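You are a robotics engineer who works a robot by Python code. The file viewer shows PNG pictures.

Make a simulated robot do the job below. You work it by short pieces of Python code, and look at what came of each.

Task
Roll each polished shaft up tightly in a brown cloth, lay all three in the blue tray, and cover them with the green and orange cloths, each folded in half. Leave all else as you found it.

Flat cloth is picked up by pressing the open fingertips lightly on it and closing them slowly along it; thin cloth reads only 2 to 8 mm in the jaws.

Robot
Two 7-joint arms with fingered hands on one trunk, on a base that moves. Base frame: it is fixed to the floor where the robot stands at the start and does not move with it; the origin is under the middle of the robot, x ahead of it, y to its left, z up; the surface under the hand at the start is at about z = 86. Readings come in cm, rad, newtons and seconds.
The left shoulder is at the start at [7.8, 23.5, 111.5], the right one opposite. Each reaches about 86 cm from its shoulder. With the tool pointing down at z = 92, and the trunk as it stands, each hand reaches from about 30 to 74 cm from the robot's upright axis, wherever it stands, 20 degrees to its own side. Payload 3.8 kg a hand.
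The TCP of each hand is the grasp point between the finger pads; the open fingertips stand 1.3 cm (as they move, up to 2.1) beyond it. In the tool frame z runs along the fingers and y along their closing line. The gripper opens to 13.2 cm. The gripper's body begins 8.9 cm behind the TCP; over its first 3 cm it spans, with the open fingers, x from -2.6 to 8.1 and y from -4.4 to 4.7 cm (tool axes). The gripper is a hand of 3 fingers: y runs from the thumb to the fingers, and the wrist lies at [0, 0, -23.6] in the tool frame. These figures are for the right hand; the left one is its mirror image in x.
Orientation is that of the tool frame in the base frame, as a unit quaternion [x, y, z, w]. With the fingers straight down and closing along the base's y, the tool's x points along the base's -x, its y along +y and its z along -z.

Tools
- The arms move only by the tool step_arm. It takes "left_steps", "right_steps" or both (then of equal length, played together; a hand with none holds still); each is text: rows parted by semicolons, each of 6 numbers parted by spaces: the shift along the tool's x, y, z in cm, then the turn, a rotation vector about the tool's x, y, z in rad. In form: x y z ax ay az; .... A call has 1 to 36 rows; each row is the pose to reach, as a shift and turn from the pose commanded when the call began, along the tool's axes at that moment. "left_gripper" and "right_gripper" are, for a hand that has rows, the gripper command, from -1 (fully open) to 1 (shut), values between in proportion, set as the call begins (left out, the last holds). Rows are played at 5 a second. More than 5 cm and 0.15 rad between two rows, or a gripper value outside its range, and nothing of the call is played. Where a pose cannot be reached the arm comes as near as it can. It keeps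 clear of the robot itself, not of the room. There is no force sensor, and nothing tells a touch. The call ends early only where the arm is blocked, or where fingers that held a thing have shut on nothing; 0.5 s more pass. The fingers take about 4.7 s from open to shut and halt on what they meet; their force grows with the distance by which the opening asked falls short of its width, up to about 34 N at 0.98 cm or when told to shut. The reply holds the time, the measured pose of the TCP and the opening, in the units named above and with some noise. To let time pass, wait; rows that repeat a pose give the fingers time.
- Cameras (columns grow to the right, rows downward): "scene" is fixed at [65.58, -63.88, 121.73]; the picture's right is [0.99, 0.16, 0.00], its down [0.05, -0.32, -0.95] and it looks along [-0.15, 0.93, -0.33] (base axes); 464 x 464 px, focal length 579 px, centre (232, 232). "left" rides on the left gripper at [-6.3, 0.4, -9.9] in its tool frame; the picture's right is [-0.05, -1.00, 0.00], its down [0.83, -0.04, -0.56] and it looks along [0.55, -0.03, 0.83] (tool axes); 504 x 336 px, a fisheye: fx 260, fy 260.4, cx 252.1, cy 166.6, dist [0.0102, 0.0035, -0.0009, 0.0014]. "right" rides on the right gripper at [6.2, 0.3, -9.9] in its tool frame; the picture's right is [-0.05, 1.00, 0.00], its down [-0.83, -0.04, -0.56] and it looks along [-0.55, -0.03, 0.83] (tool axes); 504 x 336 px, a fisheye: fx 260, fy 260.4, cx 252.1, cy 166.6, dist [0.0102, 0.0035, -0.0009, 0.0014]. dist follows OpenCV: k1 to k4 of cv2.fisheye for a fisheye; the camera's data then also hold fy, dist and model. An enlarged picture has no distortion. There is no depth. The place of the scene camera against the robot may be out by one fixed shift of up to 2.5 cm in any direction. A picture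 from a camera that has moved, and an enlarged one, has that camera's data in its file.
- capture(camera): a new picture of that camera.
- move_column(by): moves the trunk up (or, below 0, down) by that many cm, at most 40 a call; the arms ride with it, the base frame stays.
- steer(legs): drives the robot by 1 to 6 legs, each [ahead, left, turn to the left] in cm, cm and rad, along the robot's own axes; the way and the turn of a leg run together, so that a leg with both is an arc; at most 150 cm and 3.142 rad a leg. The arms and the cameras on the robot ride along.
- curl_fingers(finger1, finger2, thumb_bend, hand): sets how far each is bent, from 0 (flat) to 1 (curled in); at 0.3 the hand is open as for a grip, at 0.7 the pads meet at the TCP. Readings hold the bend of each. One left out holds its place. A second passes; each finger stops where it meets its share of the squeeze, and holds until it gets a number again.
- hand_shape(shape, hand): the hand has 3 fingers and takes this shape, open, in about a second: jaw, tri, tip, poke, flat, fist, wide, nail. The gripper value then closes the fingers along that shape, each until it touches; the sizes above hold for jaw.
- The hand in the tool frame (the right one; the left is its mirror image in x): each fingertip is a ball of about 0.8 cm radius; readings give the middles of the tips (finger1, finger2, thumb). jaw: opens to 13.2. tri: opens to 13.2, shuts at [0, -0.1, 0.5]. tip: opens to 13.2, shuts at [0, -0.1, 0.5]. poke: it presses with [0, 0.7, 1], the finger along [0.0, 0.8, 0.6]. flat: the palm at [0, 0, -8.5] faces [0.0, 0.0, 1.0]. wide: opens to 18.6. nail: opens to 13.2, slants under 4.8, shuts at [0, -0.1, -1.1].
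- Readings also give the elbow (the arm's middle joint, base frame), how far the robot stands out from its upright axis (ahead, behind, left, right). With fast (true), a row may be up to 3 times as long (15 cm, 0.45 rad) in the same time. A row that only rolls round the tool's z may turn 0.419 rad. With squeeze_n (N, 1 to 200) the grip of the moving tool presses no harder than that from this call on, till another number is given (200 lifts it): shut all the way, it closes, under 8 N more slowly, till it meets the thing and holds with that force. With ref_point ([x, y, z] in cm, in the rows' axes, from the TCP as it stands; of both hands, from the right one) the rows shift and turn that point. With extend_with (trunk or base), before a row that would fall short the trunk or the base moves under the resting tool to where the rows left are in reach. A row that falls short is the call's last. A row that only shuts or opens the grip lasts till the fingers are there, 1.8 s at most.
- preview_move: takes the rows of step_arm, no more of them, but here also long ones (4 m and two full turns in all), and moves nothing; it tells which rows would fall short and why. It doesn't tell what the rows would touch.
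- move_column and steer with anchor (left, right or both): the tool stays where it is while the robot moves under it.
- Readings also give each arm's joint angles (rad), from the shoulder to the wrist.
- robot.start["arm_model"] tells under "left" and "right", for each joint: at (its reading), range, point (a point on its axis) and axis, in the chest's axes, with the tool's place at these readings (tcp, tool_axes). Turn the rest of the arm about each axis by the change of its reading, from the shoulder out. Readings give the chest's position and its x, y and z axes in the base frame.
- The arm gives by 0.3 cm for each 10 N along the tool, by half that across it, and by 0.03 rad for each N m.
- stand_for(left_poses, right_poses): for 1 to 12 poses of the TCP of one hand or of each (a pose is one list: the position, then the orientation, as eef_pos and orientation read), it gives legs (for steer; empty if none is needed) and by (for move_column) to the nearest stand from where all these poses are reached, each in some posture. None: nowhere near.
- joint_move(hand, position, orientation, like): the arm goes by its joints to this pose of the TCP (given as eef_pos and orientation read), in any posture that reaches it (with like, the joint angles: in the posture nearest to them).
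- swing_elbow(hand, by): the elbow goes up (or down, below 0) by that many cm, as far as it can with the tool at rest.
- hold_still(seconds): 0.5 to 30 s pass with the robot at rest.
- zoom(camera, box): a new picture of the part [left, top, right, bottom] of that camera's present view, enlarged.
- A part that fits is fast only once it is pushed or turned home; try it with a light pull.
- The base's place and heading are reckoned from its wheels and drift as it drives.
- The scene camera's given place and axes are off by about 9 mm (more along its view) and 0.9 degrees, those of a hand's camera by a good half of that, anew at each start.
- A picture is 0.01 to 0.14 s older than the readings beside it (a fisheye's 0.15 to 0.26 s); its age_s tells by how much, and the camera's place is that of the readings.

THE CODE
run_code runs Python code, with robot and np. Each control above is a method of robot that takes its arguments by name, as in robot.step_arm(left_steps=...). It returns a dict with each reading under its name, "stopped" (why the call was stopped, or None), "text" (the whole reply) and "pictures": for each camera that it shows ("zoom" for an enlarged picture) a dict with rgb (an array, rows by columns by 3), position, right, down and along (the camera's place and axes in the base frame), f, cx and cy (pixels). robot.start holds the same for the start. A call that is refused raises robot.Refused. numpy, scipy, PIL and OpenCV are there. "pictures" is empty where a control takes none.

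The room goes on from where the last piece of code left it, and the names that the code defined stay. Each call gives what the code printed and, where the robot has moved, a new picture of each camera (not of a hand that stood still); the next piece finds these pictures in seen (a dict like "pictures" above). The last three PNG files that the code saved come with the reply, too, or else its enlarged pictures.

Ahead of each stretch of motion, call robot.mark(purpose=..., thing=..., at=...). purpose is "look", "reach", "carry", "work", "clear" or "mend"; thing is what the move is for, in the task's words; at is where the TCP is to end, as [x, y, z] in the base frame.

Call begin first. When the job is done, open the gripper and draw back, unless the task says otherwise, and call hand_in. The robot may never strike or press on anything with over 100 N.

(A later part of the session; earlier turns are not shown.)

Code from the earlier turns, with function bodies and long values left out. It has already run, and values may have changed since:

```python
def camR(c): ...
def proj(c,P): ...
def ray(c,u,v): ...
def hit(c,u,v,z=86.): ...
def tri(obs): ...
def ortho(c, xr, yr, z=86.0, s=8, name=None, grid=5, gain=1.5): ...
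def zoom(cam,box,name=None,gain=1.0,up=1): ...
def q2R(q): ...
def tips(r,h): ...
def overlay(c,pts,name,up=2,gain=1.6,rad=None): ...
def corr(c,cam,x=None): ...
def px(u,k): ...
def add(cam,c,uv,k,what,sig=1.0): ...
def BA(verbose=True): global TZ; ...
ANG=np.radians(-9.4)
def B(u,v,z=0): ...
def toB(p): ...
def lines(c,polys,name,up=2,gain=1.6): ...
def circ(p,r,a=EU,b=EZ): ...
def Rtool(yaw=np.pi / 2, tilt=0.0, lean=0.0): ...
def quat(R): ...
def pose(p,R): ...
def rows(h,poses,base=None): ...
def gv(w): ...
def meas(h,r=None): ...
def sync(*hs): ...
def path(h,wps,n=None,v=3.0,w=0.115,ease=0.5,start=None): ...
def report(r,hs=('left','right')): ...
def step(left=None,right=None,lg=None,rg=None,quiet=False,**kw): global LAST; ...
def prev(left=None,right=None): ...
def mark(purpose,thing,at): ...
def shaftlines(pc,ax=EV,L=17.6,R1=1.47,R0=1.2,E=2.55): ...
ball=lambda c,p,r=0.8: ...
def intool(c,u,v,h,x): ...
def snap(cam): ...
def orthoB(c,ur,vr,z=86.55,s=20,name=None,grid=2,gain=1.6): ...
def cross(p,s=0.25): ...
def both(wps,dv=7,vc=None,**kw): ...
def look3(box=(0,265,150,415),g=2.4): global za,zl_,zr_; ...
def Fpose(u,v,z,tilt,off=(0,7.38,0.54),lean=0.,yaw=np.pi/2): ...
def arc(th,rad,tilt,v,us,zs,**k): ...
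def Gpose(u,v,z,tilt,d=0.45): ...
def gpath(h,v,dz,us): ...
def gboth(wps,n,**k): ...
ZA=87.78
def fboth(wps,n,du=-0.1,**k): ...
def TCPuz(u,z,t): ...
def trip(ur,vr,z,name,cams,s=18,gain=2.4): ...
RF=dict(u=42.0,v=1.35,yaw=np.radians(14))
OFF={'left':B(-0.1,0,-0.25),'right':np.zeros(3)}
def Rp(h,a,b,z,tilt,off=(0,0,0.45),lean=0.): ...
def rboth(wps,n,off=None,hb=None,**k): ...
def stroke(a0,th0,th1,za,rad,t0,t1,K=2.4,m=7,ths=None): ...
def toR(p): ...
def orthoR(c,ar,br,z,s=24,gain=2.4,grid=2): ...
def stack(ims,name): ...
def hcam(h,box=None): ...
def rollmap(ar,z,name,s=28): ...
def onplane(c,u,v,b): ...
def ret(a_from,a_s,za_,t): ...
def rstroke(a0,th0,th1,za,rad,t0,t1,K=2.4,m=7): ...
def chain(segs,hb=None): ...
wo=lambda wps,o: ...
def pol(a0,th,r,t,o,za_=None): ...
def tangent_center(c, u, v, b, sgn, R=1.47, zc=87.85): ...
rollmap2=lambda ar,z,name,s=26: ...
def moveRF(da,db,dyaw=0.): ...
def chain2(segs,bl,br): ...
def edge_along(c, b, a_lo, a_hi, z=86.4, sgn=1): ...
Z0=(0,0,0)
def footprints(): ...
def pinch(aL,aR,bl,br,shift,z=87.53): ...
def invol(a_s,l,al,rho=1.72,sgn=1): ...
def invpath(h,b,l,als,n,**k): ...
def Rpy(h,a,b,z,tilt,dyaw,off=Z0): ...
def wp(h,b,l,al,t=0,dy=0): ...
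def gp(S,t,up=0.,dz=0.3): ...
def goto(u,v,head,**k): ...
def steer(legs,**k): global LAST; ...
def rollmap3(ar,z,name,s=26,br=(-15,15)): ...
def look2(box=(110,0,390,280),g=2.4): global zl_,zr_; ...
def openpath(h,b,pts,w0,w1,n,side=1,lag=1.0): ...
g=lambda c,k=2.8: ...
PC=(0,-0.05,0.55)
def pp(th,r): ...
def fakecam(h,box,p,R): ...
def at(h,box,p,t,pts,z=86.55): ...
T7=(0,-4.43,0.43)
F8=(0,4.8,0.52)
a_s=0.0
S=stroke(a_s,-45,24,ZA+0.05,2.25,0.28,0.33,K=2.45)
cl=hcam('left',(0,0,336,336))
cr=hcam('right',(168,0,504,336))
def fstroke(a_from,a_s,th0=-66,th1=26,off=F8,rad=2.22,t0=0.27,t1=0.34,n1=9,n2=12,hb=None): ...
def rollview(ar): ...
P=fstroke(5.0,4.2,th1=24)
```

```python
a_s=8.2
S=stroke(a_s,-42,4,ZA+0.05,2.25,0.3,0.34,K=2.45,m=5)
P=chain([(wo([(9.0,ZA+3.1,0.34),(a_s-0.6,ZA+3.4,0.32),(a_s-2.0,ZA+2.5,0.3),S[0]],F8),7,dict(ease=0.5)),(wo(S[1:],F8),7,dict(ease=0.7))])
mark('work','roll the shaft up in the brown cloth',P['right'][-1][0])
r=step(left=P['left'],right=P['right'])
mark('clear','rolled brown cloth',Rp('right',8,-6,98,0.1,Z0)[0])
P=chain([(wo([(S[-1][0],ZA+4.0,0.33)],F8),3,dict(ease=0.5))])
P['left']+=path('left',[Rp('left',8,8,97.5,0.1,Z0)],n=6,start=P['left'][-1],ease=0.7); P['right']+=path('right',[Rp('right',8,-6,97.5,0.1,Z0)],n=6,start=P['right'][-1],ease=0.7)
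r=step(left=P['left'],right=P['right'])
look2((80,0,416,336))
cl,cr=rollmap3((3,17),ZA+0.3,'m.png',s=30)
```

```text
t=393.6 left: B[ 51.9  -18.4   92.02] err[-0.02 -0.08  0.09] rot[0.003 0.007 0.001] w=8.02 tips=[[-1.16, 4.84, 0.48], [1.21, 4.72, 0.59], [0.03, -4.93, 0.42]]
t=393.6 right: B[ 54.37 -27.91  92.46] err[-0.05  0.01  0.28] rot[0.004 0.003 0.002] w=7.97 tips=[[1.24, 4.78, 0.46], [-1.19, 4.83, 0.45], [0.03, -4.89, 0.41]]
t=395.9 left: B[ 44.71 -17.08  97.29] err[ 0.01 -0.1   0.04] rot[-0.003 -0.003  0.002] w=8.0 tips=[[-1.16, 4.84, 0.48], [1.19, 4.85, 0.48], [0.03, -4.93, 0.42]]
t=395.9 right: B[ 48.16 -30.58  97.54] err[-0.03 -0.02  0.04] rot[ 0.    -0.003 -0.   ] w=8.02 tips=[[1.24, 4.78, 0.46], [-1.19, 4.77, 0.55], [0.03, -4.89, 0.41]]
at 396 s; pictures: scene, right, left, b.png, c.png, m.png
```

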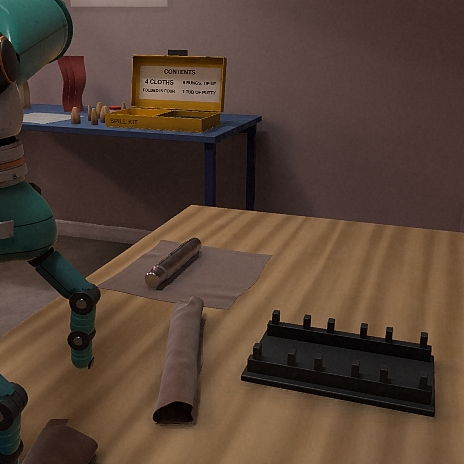

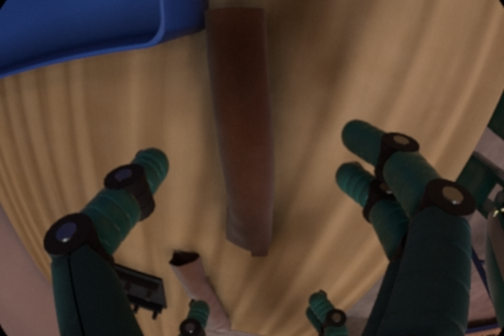

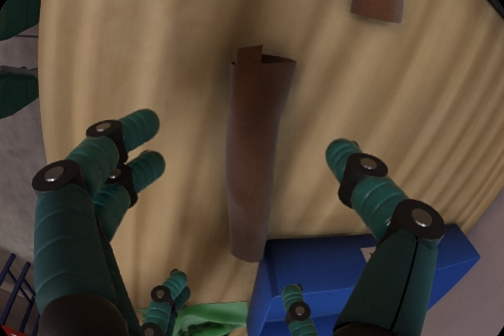

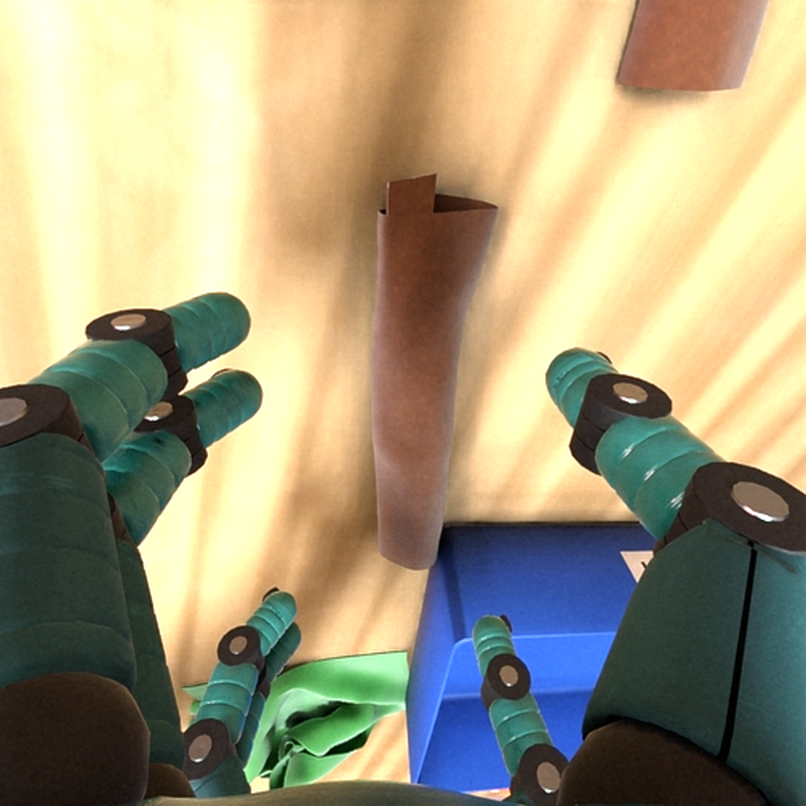

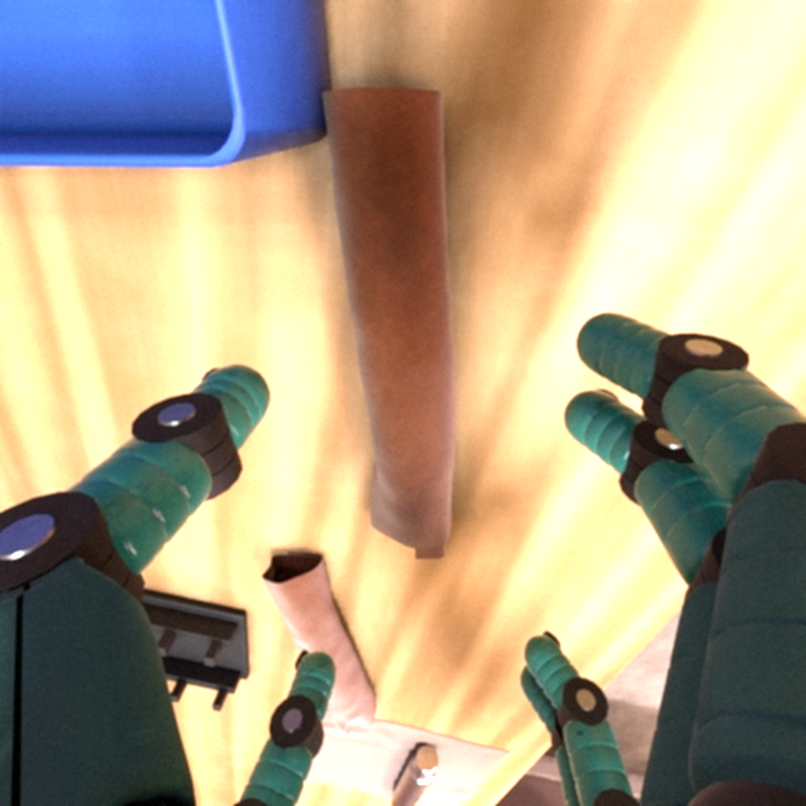

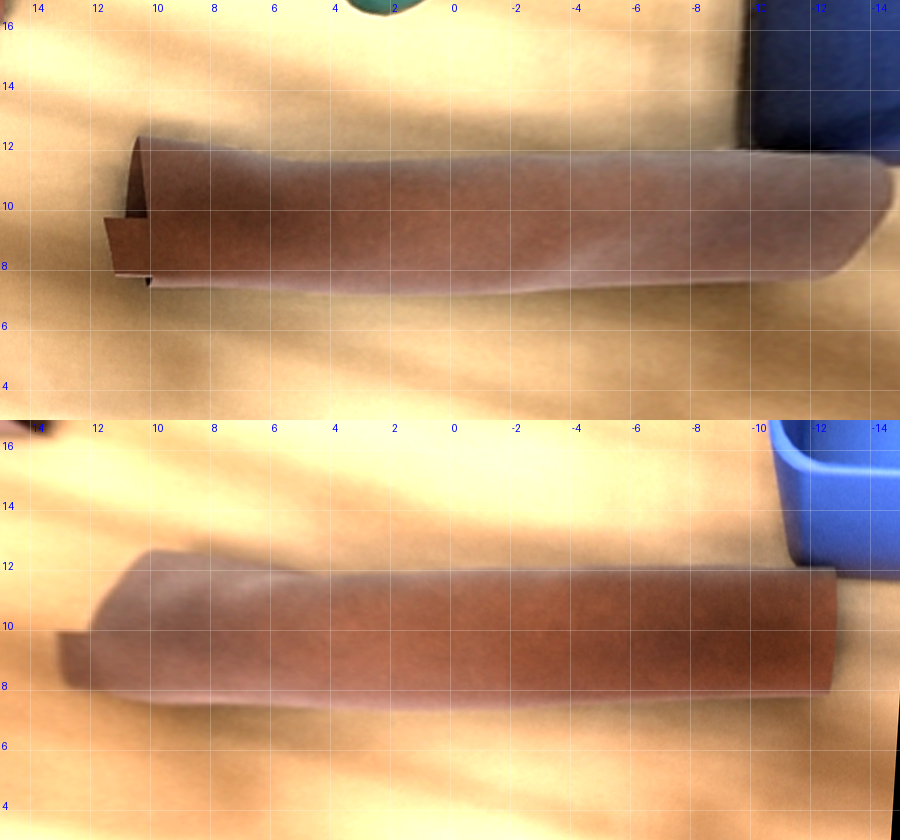

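```python
moveRF(9.9,0,-0.01); ROLL_A=dict(RF); print(ROLL_A)
TRAY_A=[hcam('left',(168,0,504,336)),hcam('right',(0,0,336,336))]
mark('reach','brown cloth with the third polished shaft',B(32.3,23.3,92.5))
leg=goto(-6,30.3,ANG); print(leg)
r=steer([leg])
RF.update(u=37.4,v=30.3,yaw=0.)
cl,cr=rollmap3((-12,16),86.55,'m.png',s=22)
```

```text
{'u': np.float64(48.583952768519225), 'v': np.float64(-24.280024816520644), 'yaw': 0.235}
[-0.0874992007227279, 57.120149564548065, 0.0009390503125330241]
None [-1.63, 29.41, -0.155] [-6.41 28.75  0.  ]
left [44.16 39.57 97.31]
right [47.87 26.07 97.5 ]
at 401 s; pictures: scene, right, left, m.png
```

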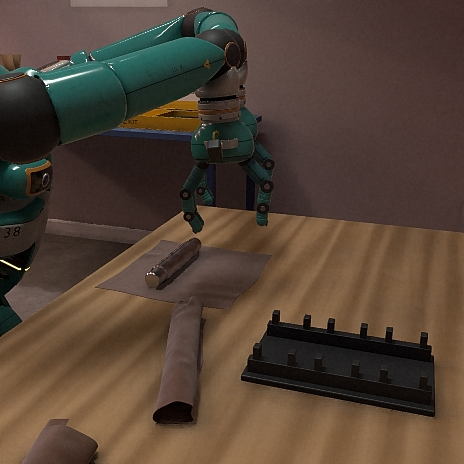

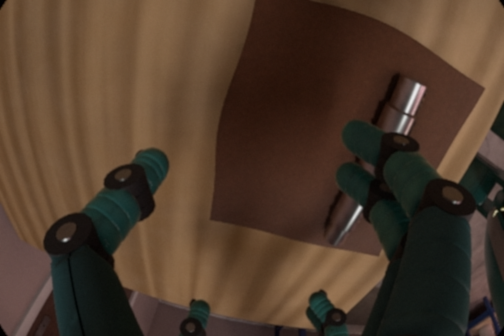

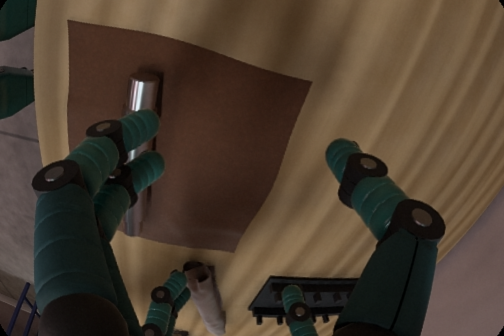

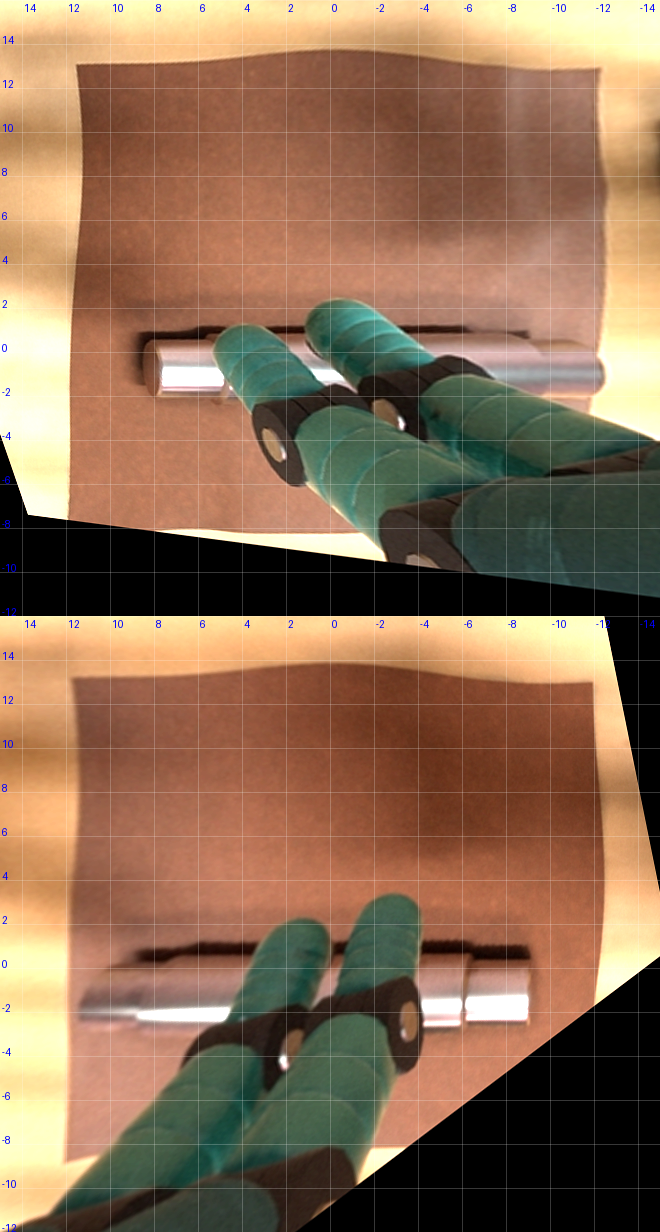

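```python
moveRF(-0.3,-0.1)
aL=aR=-7.85+0.6+2.12; bl,br=7,-7
mark('reach','near edge of the brown cloth',Rp('right',aR,br,87.6,0,Z0)[0])
PL=path('left',[Rp('left',-3.5,7.4,93.5,0.02,Z0),Rp('left',aL,bl,90.6,0,Z0),Rp('left',aL,bl,88.3,0,Z0)],n=14,ease=0.7)
PR=path('right',[Rp('right',-3.2,-6.6,93.5,0.02,Z0),Rp('right',aR,br,90.6,0,Z0),Rp('right',aR,br,88.3,0,Z0)],n=14,ease=0.7)
r=step(left=PL,right=PR,lg=gv(2.7),rg=gv(2.7))
cl,cr=rollmap3((-11,3),86.55,'m.png',s=30)
for h in('left','right'): print(h,toR(tips(r,h)-OFF[h]).round(2))
za=zoom('scene',(70,200,200,330),'a.png',2.4,2)
```

```text
t=405.1 left: B[31.85 37.26 88.03] err[-0.02  0.06 -0.02] rot[-0.004 -0.001 -0.002] w=2.65 tips=[[-1.2, 2.15, 0.53], [1.2, 2.19, 0.46], [0.03, -2.29, 0.39]]
t=405.1 right: B[31.99 23.27 88.35] err[0.02 0.07 0.05] rot[0.    0.    0.003] w=2.58 tips=[[1.16, 2.09, 0.47], [-1.21, 2.23, 0.61], [0.06, -2.36, 0.39]]
left [[-7.3   8.26 87.74]
 [-7.34  5.86 87.82]
 [-2.86  7.03 87.89]]
right [[-7.2  -8.1  87.88]
 [-7.34 -5.73 87.74]
 [-2.75 -6.99 87.96]]
at 405 s; pictures: scene, right, left, m.png, a.png
```

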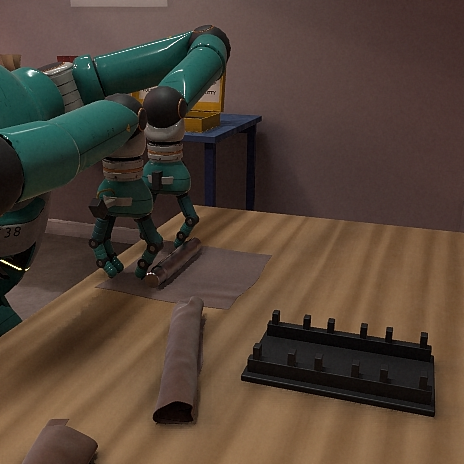

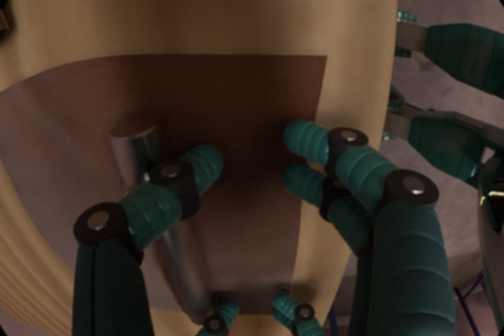

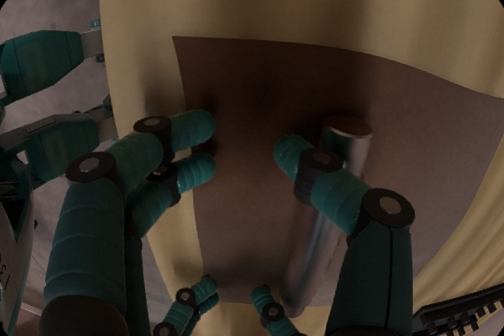

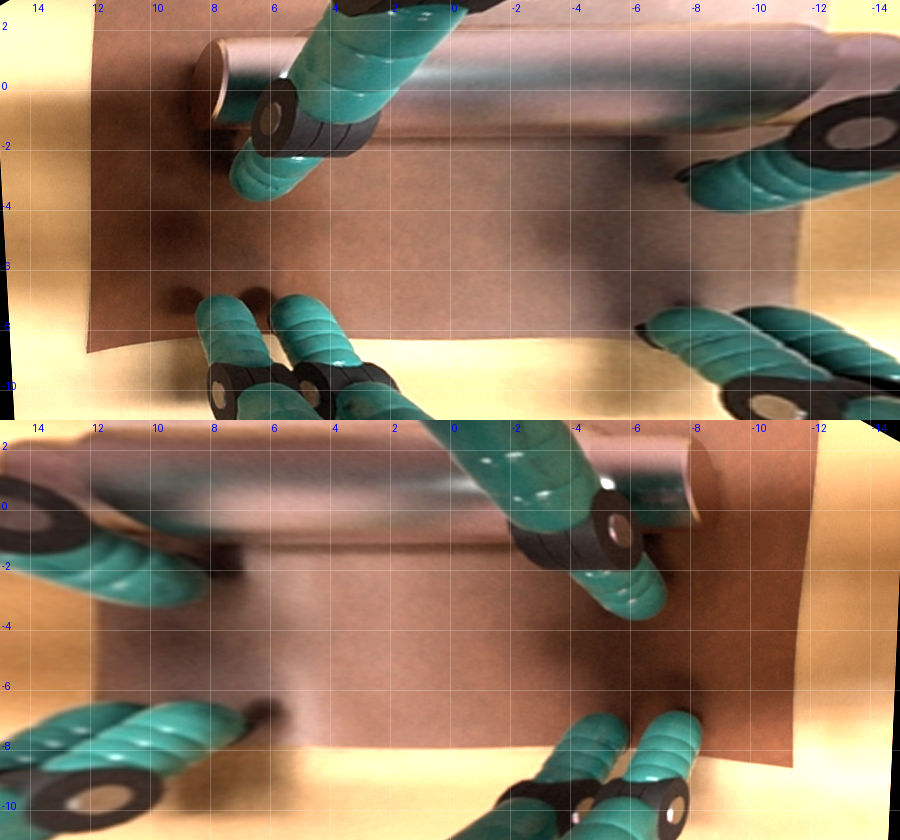

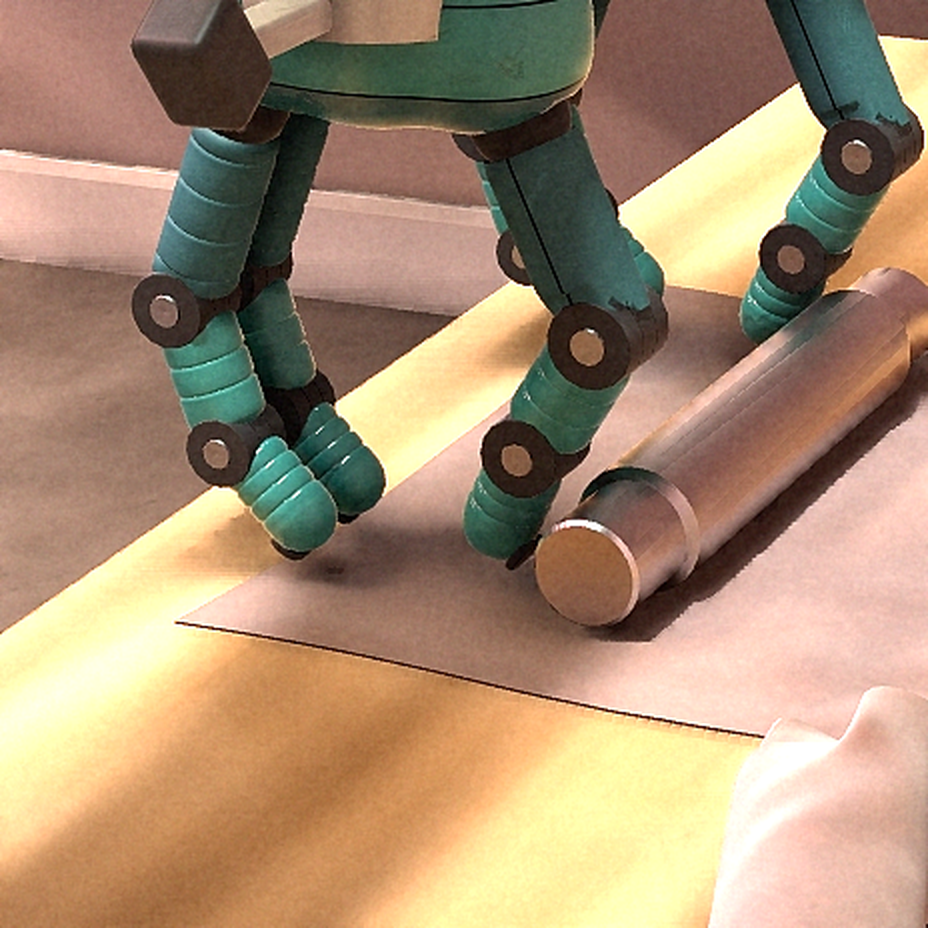

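```python
aL=aR=-5.35
mark('work','roll the shaft up in the brown cloth',Rp('right',-3.7,br,89.4,0,Z0)[0])
r=step(left=path('left',[Rp('left',aL,bl,87.35,0,Z0)],n=3,ease=1),right=path('right',[Rp('right',aR,br,87.55,0,Z0)],n=3,ease=1))
r=step(left=path('left',[Rp('left',aL+1.1,bl,87.35,0,Z0)],n=8,ease=0),right=path('right',[Rp('right',aR+1.1,br,87.55,0,Z0)],n=8,ease=0),lg=1,rg=1,squeeze_n=7)
r=step(left=path('left',[Rp('left',-3.7,bl,89.4,0,Z0)],n=4,ease=1),right=path('right',[Rp('right',-3.7,br,89.4,0,Z0)],n=4,ease=1))
def look4(sb=(80,200,240,360),box=(100,20,400,320)):
    global za
    za=zoom('scene',sb,'a.png',2.4,2); look2(box)
look4((70,200,200,330))
```

```text
t=406.2 left: B[31.71 37.26 87.36] err[0.06 0.06 0.26] rot[-0.006 -0.005 -0.002] w=2.73 tips=[[-1.27, 2.06, 0.5], [1.25, 2.12, 0.5], [0.03, -2.29, 0.39]]
t=406.2 right: B[31.74 23.23 87.83] err[-0.01  0.03  0.28] rot[-0.002 -0.001  0.003] w=2.6 tips=[[1.16, 2.09, 0.47], [-1.21, 2.02, 0.58], [0.06, -2.36, 0.39]]
t=408.3 left: B[32.65 37.19 87.36] err[-0.1  -0.01  0.26] rot[-0.003  0.    -0.002] w=0.0 tips=[[-1.15, 0.33, 0.52], [1.24, 0.09, 0.51], [-0.03, -1.15, 0.36]]
t=408.3 right: B[32.72 23.24 87.81] err[-0.13  0.04  0.26] rot[ 0.001 -0.002  0.003] w=0.0 tips=[[1.16, 0.38, 0.54], [-1.24, 0.38, 0.5], [0.0, -0.96, 0.33]]
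t=409.8 left: B[33.32 37.27 89.18] err[0.02 0.07 0.03] rot[ 0.002  0.001 -0.002] w=0.0 tips=[[-1.15, 0.33, 0.52], [1.2, 0.2, 0.49], [-0.01, -0.94, 0.31]]
t=409.8 right: B[33.37 23.21 89.49] err[-0.03  0.01  0.09] rot[ 0.003 -0.     0.003] w=0.0 tips=[[1.16, 0.38, 0.54], [-1.24, 0.38, 0.5], [0.01, -0.8, 0.45]]
at 410 s; pictures: scene, right, left, a.png, b.png, c.png
```

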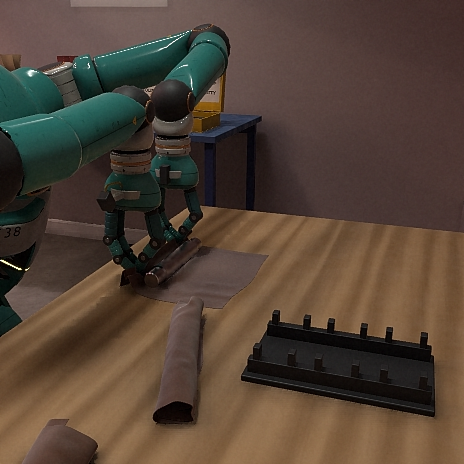

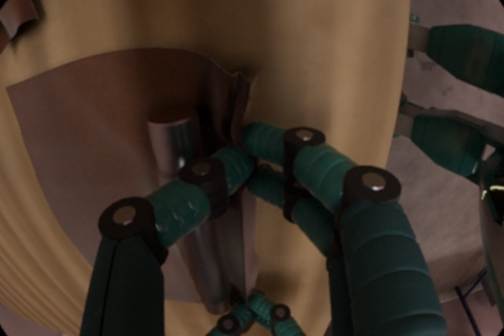

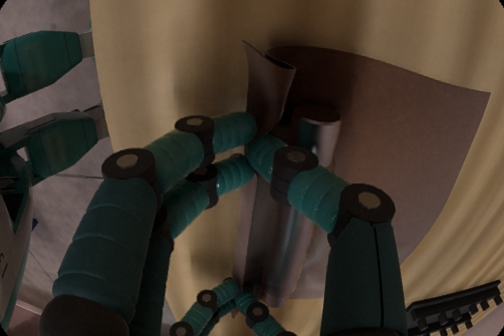

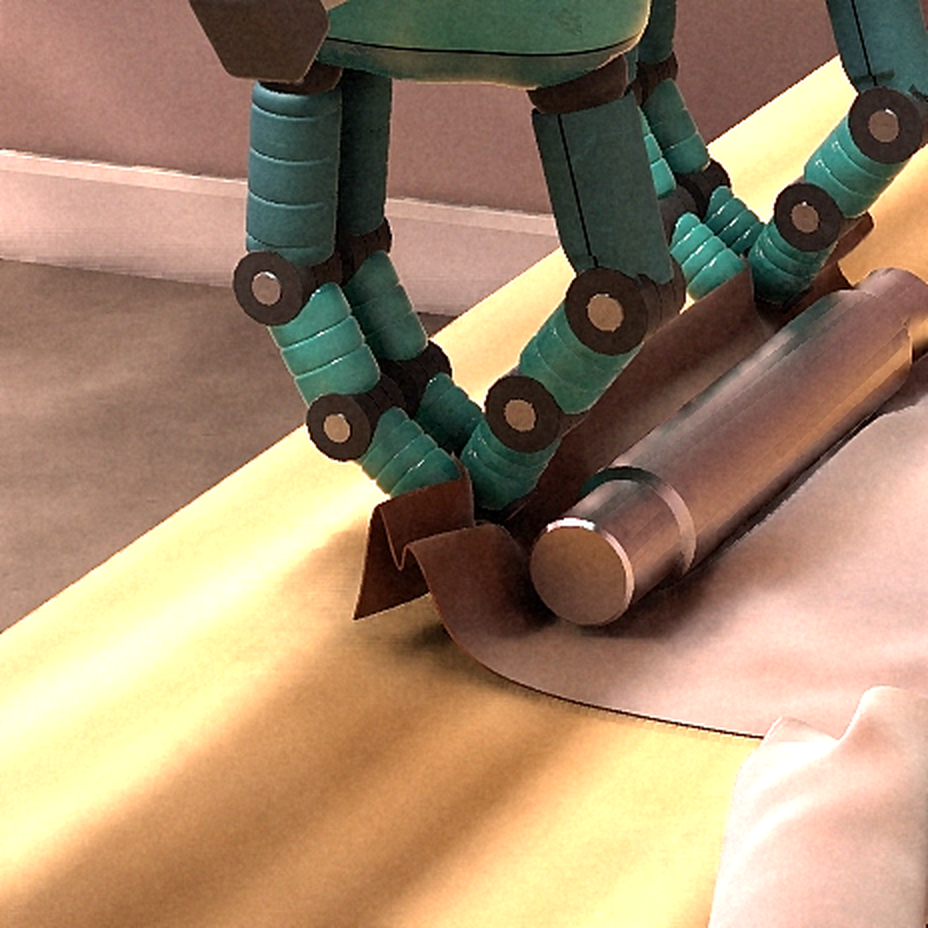

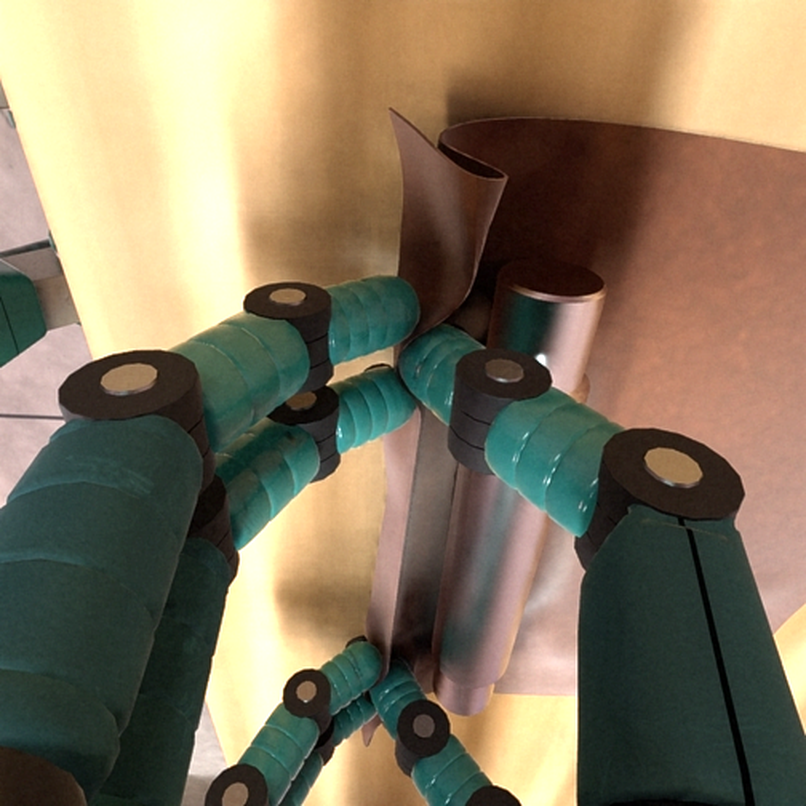

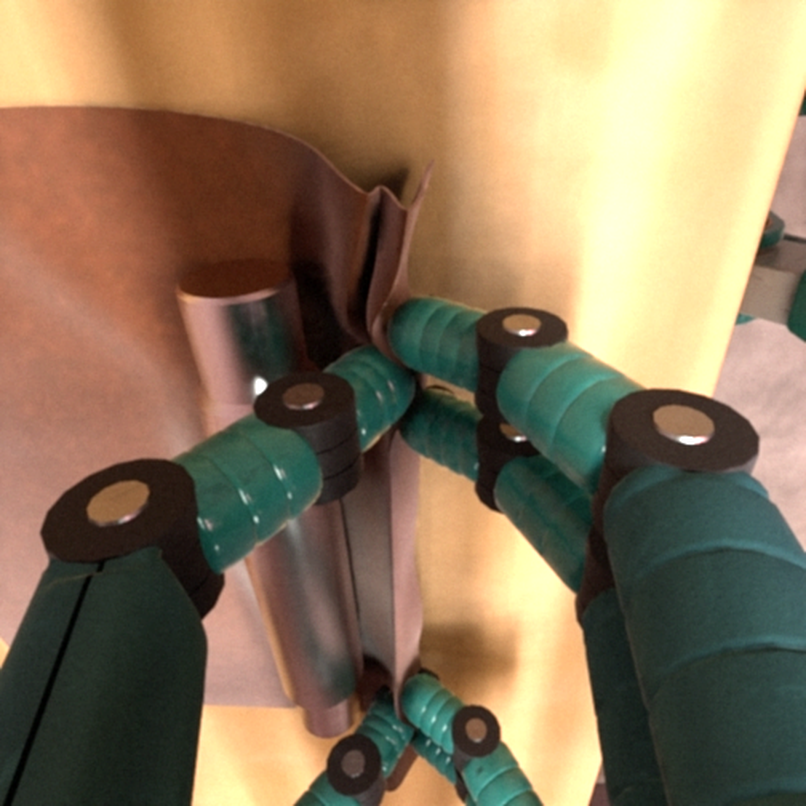

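```python
W=[(-1.6,ZA+2.45,0.05),(1.5,ZA+2.95,0.08),(5.0,ZA+2.7,0.04),(7.8,ZA+2.1,0.0)]
P=chain2([(wo(W,PC),16,dict(ease=0.6))],bl,br)
mark('work','roll the shaft up in the brown cloth',P['right'][-1][0])
r=step(left=P['left'],right=P['right'])
za=zoom('scene',(130,200,270,340),'a.png',2.4,2)
cl,cr=rollmap3((0,15),ZA,'m.png',s=30)
for h in('left','right'): print(h,toR(tips(r,h)-OFF[h]).round(2))
```

```text
t=413.5 left: B[44.79 37.3  90.15] err[ 0.04  0.1  -0.03] rot[ 0.001 -0.004 -0.   ] w=0.0 tips=[[-1.15, 0.33, 0.52], [1.2, 0.2, 0.49], [-0.01, -0.94, 0.31]]
t=413.5 right: B[44.79 23.24 90.54] err[-0.06  0.04  0.11] rot[-0.003  0.003  0.003] w=0.0 tips=[[1.16, 0.38, 0.54], [-1.24, 0.38, 0.5], [0.01, -0.8, 0.45]]
left [[ 7.46  8.25 89.88]
 [ 7.59  5.9  89.91]
 [ 8.73  7.11 90.09]]
right [[ 7.31 -8.13 90.  ]
 [ 7.3  -5.73 90.04]
 [ 8.49 -6.97 90.09]]
at 413 s; pictures: scene, right, left, a.png, m.png
```

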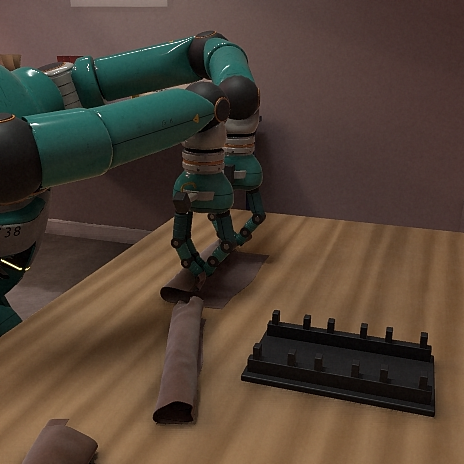

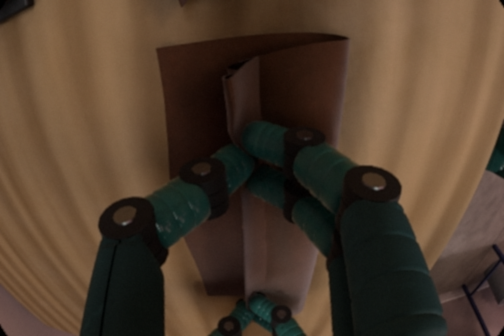

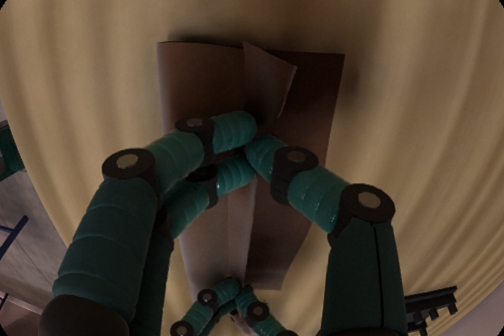

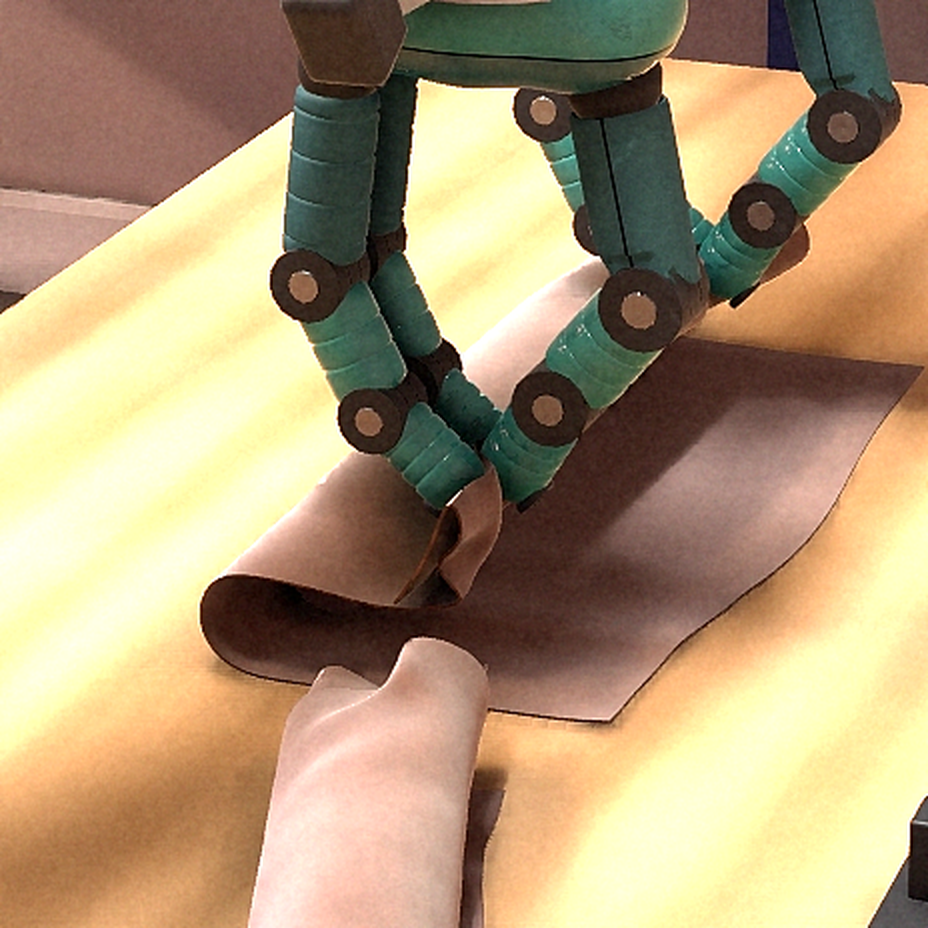

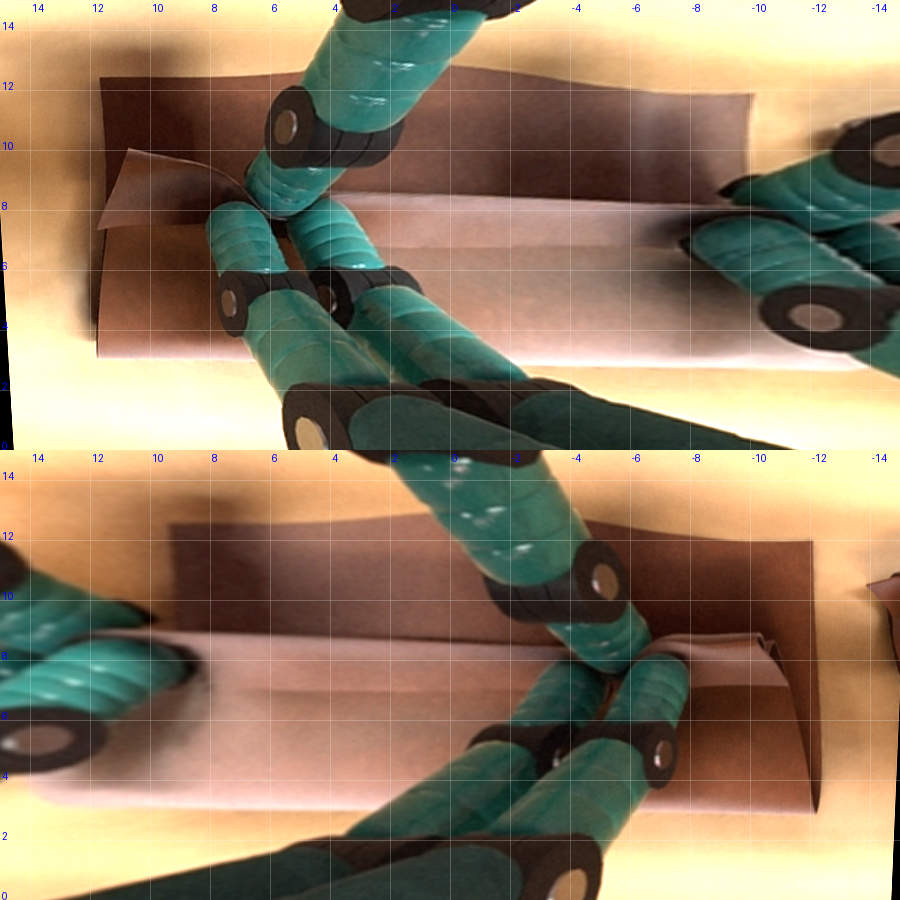

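```python
F35=(0,2.58,0.52); AS=4.75
segs=[(wo([(8.3,ZA+1.8,0.03)],F35),5,dict(ease=0)),(wo([(9.2,ZA+1.05,0.05),(10.6,ZA+0.5,0.05)],F35),6,dict(ease=0.4))]
P=chain2(segs,bl,br)
r=step(left=P['left'],right=P['right'],lg=gv(3.5),rg=gv(3.5))
za=zoom('scene',(130,210,270,350),'a.png',2.4,2)
zl_=zoom('left',(20,0,320,300),'b.png',2.4,1.6); zr_=zoom('right',(184,0,484,300),'c.png',2.4,1.6)
```

```text
t=416.0 left: B[50.12 37.25 88.59] err[-0.03  0.05 -0.09] rot[ 0.004  0.001 -0.   ] w=3.58 tips=[[-1.18, 2.64, 0.54], [1.21, 2.45, 0.46], [-0.05, -2.67, 0.34]]
t=416.0 right: B[50.21 23.24 88.99] err[-0.04  0.04  0.06] rot[0.002 0.007 0.004] w=3.43 tips=[[1.18, 2.46, 0.58], [-1.24, 2.51, 0.48], [0.0, -2.69, 0.41]]
at 416 s; pictures: scene, right, left, a.png, b.png, c.png
```

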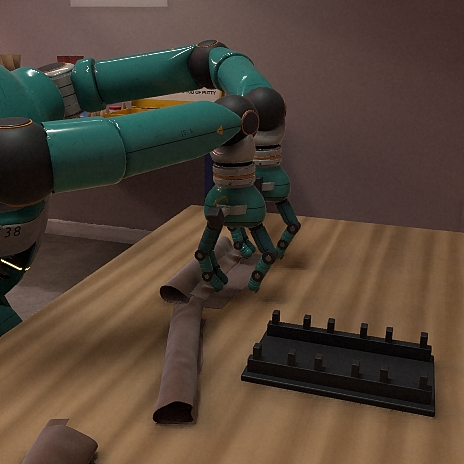

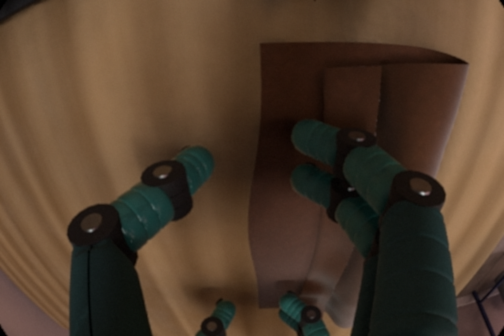

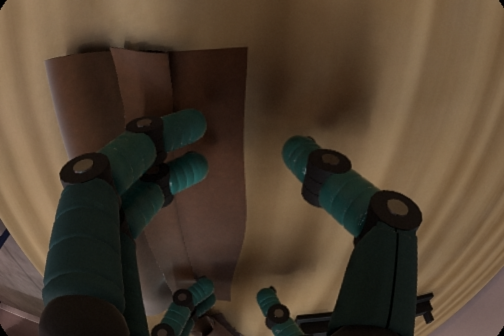

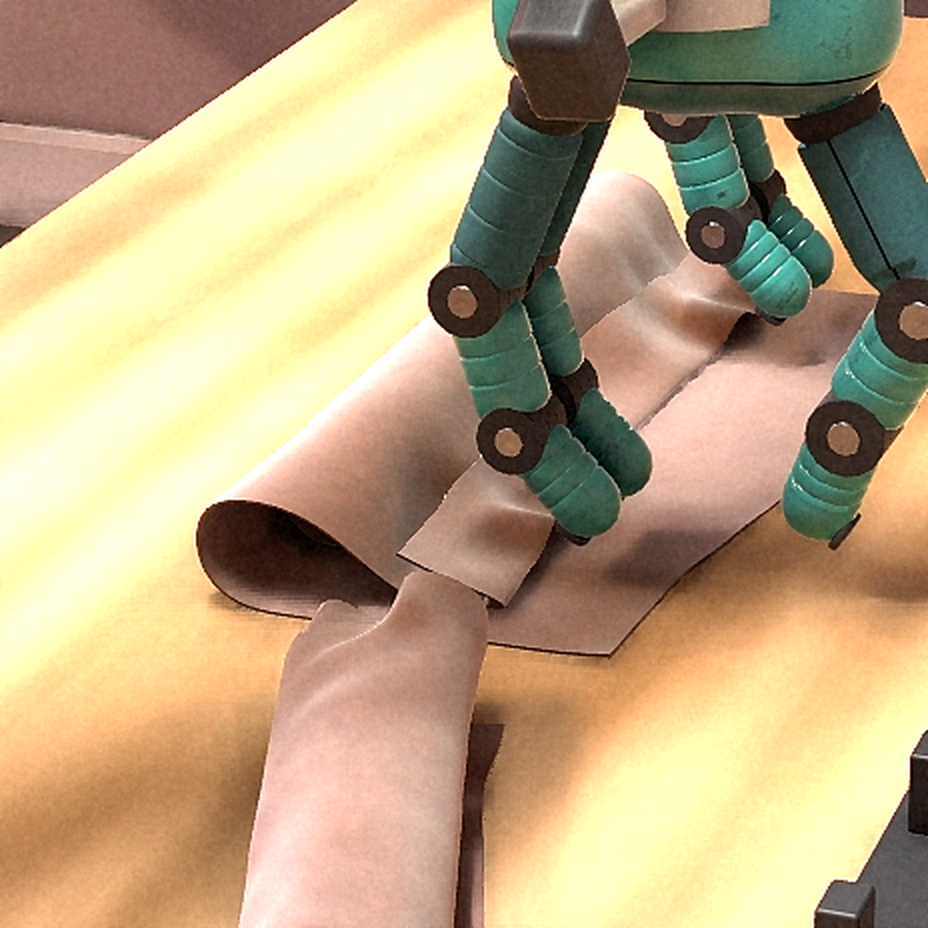

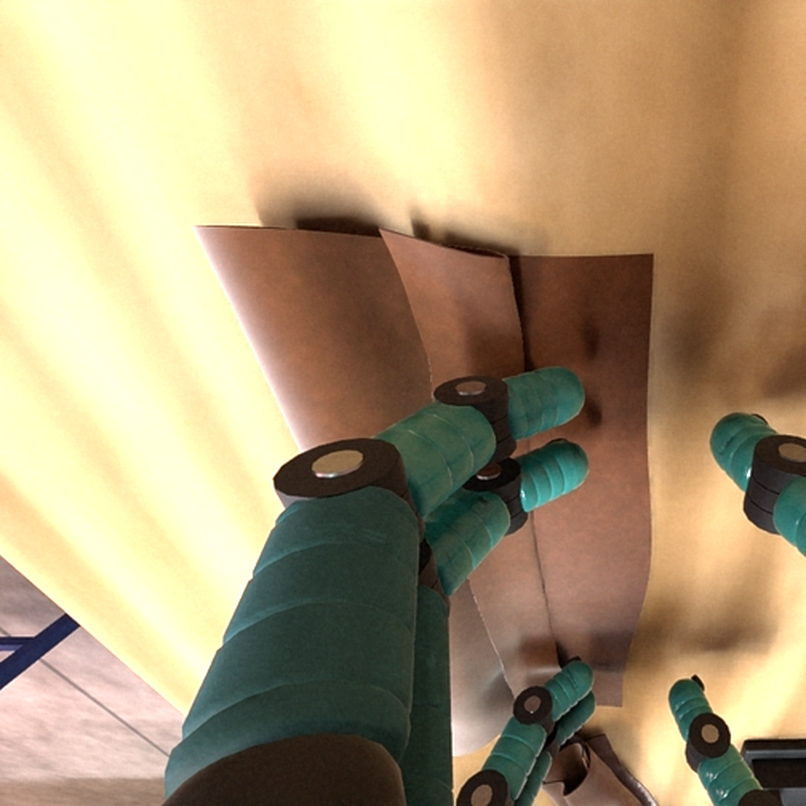

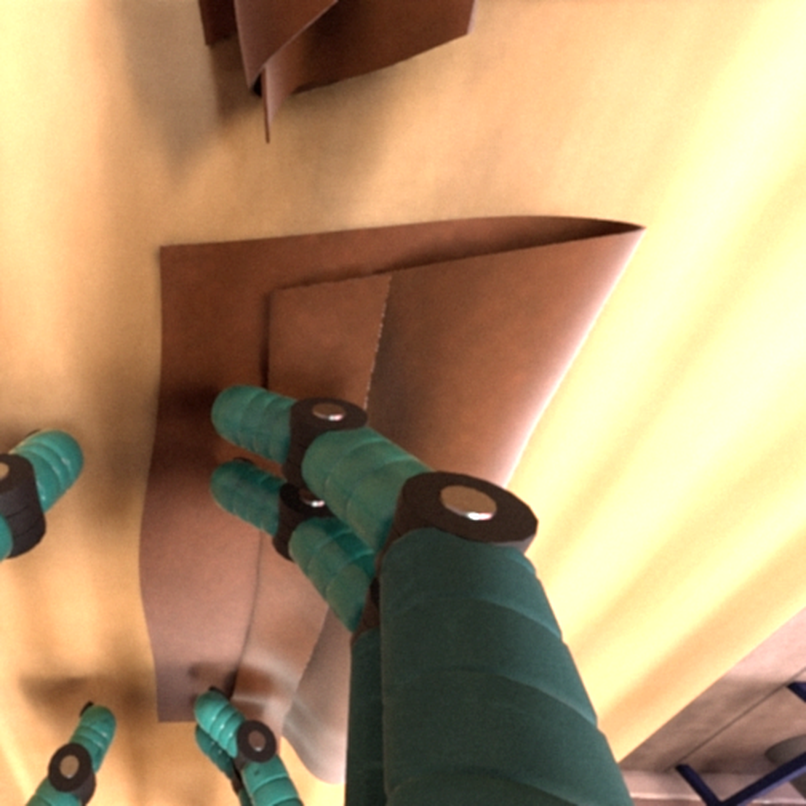

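```python
mark('reach','rolled brown cloth',Rp('right',6.6,-4.95,ZA+3.3,-0.1,T7)[0])
PL=path('left',[Rp('left',13.2,6.9,91.6,0.03,Z0),Rp('left',8.5,6.0,93.0,-0.03,Z0),Rp('left',6.6,4.95,ZA+3.3,-0.1,T7)],n=10)
PR=path('right',[Rp('right',13.2,-6.9,91.6,0.03,Z0),Rp('right',8.5,-6.0,93.0,-0.03,Z0),Rp('right',6.6,-4.95,ZA+3.3,-0.1,T7)],n=10)
r=step(left=PL,right=PR,lg=gv(7),rg=gv(7))
za=zoom('scene',(110,210,250,350),'a.png',2.4,2)
cl,cr=rollmap3((0,14),ZA+0.3,'m.png',s=30)
```

```text
t=418.4 left: B[39.17 35.22 91.71] err[-0.06  0.07  0.01] rot[ 0.002 -0.002 -0.   ] w=6.88 tips=[[-1.17, 4.32, 0.47], [1.19, 4.29, 0.46], [0.06, -4.44, 0.46]]
t=418.4 right: B[39.32 25.27 92.03] err[-0.01  0.02  0.08] rot[ 0.     0.002 -0.002] w=6.93 tips=[[1.19, 4.37, 0.6], [-1.2, 4.18, 0.52], [-0.02, -4.31, 0.41]]
at 418 s; pictures: scene, right, left, a.png, m.png
```

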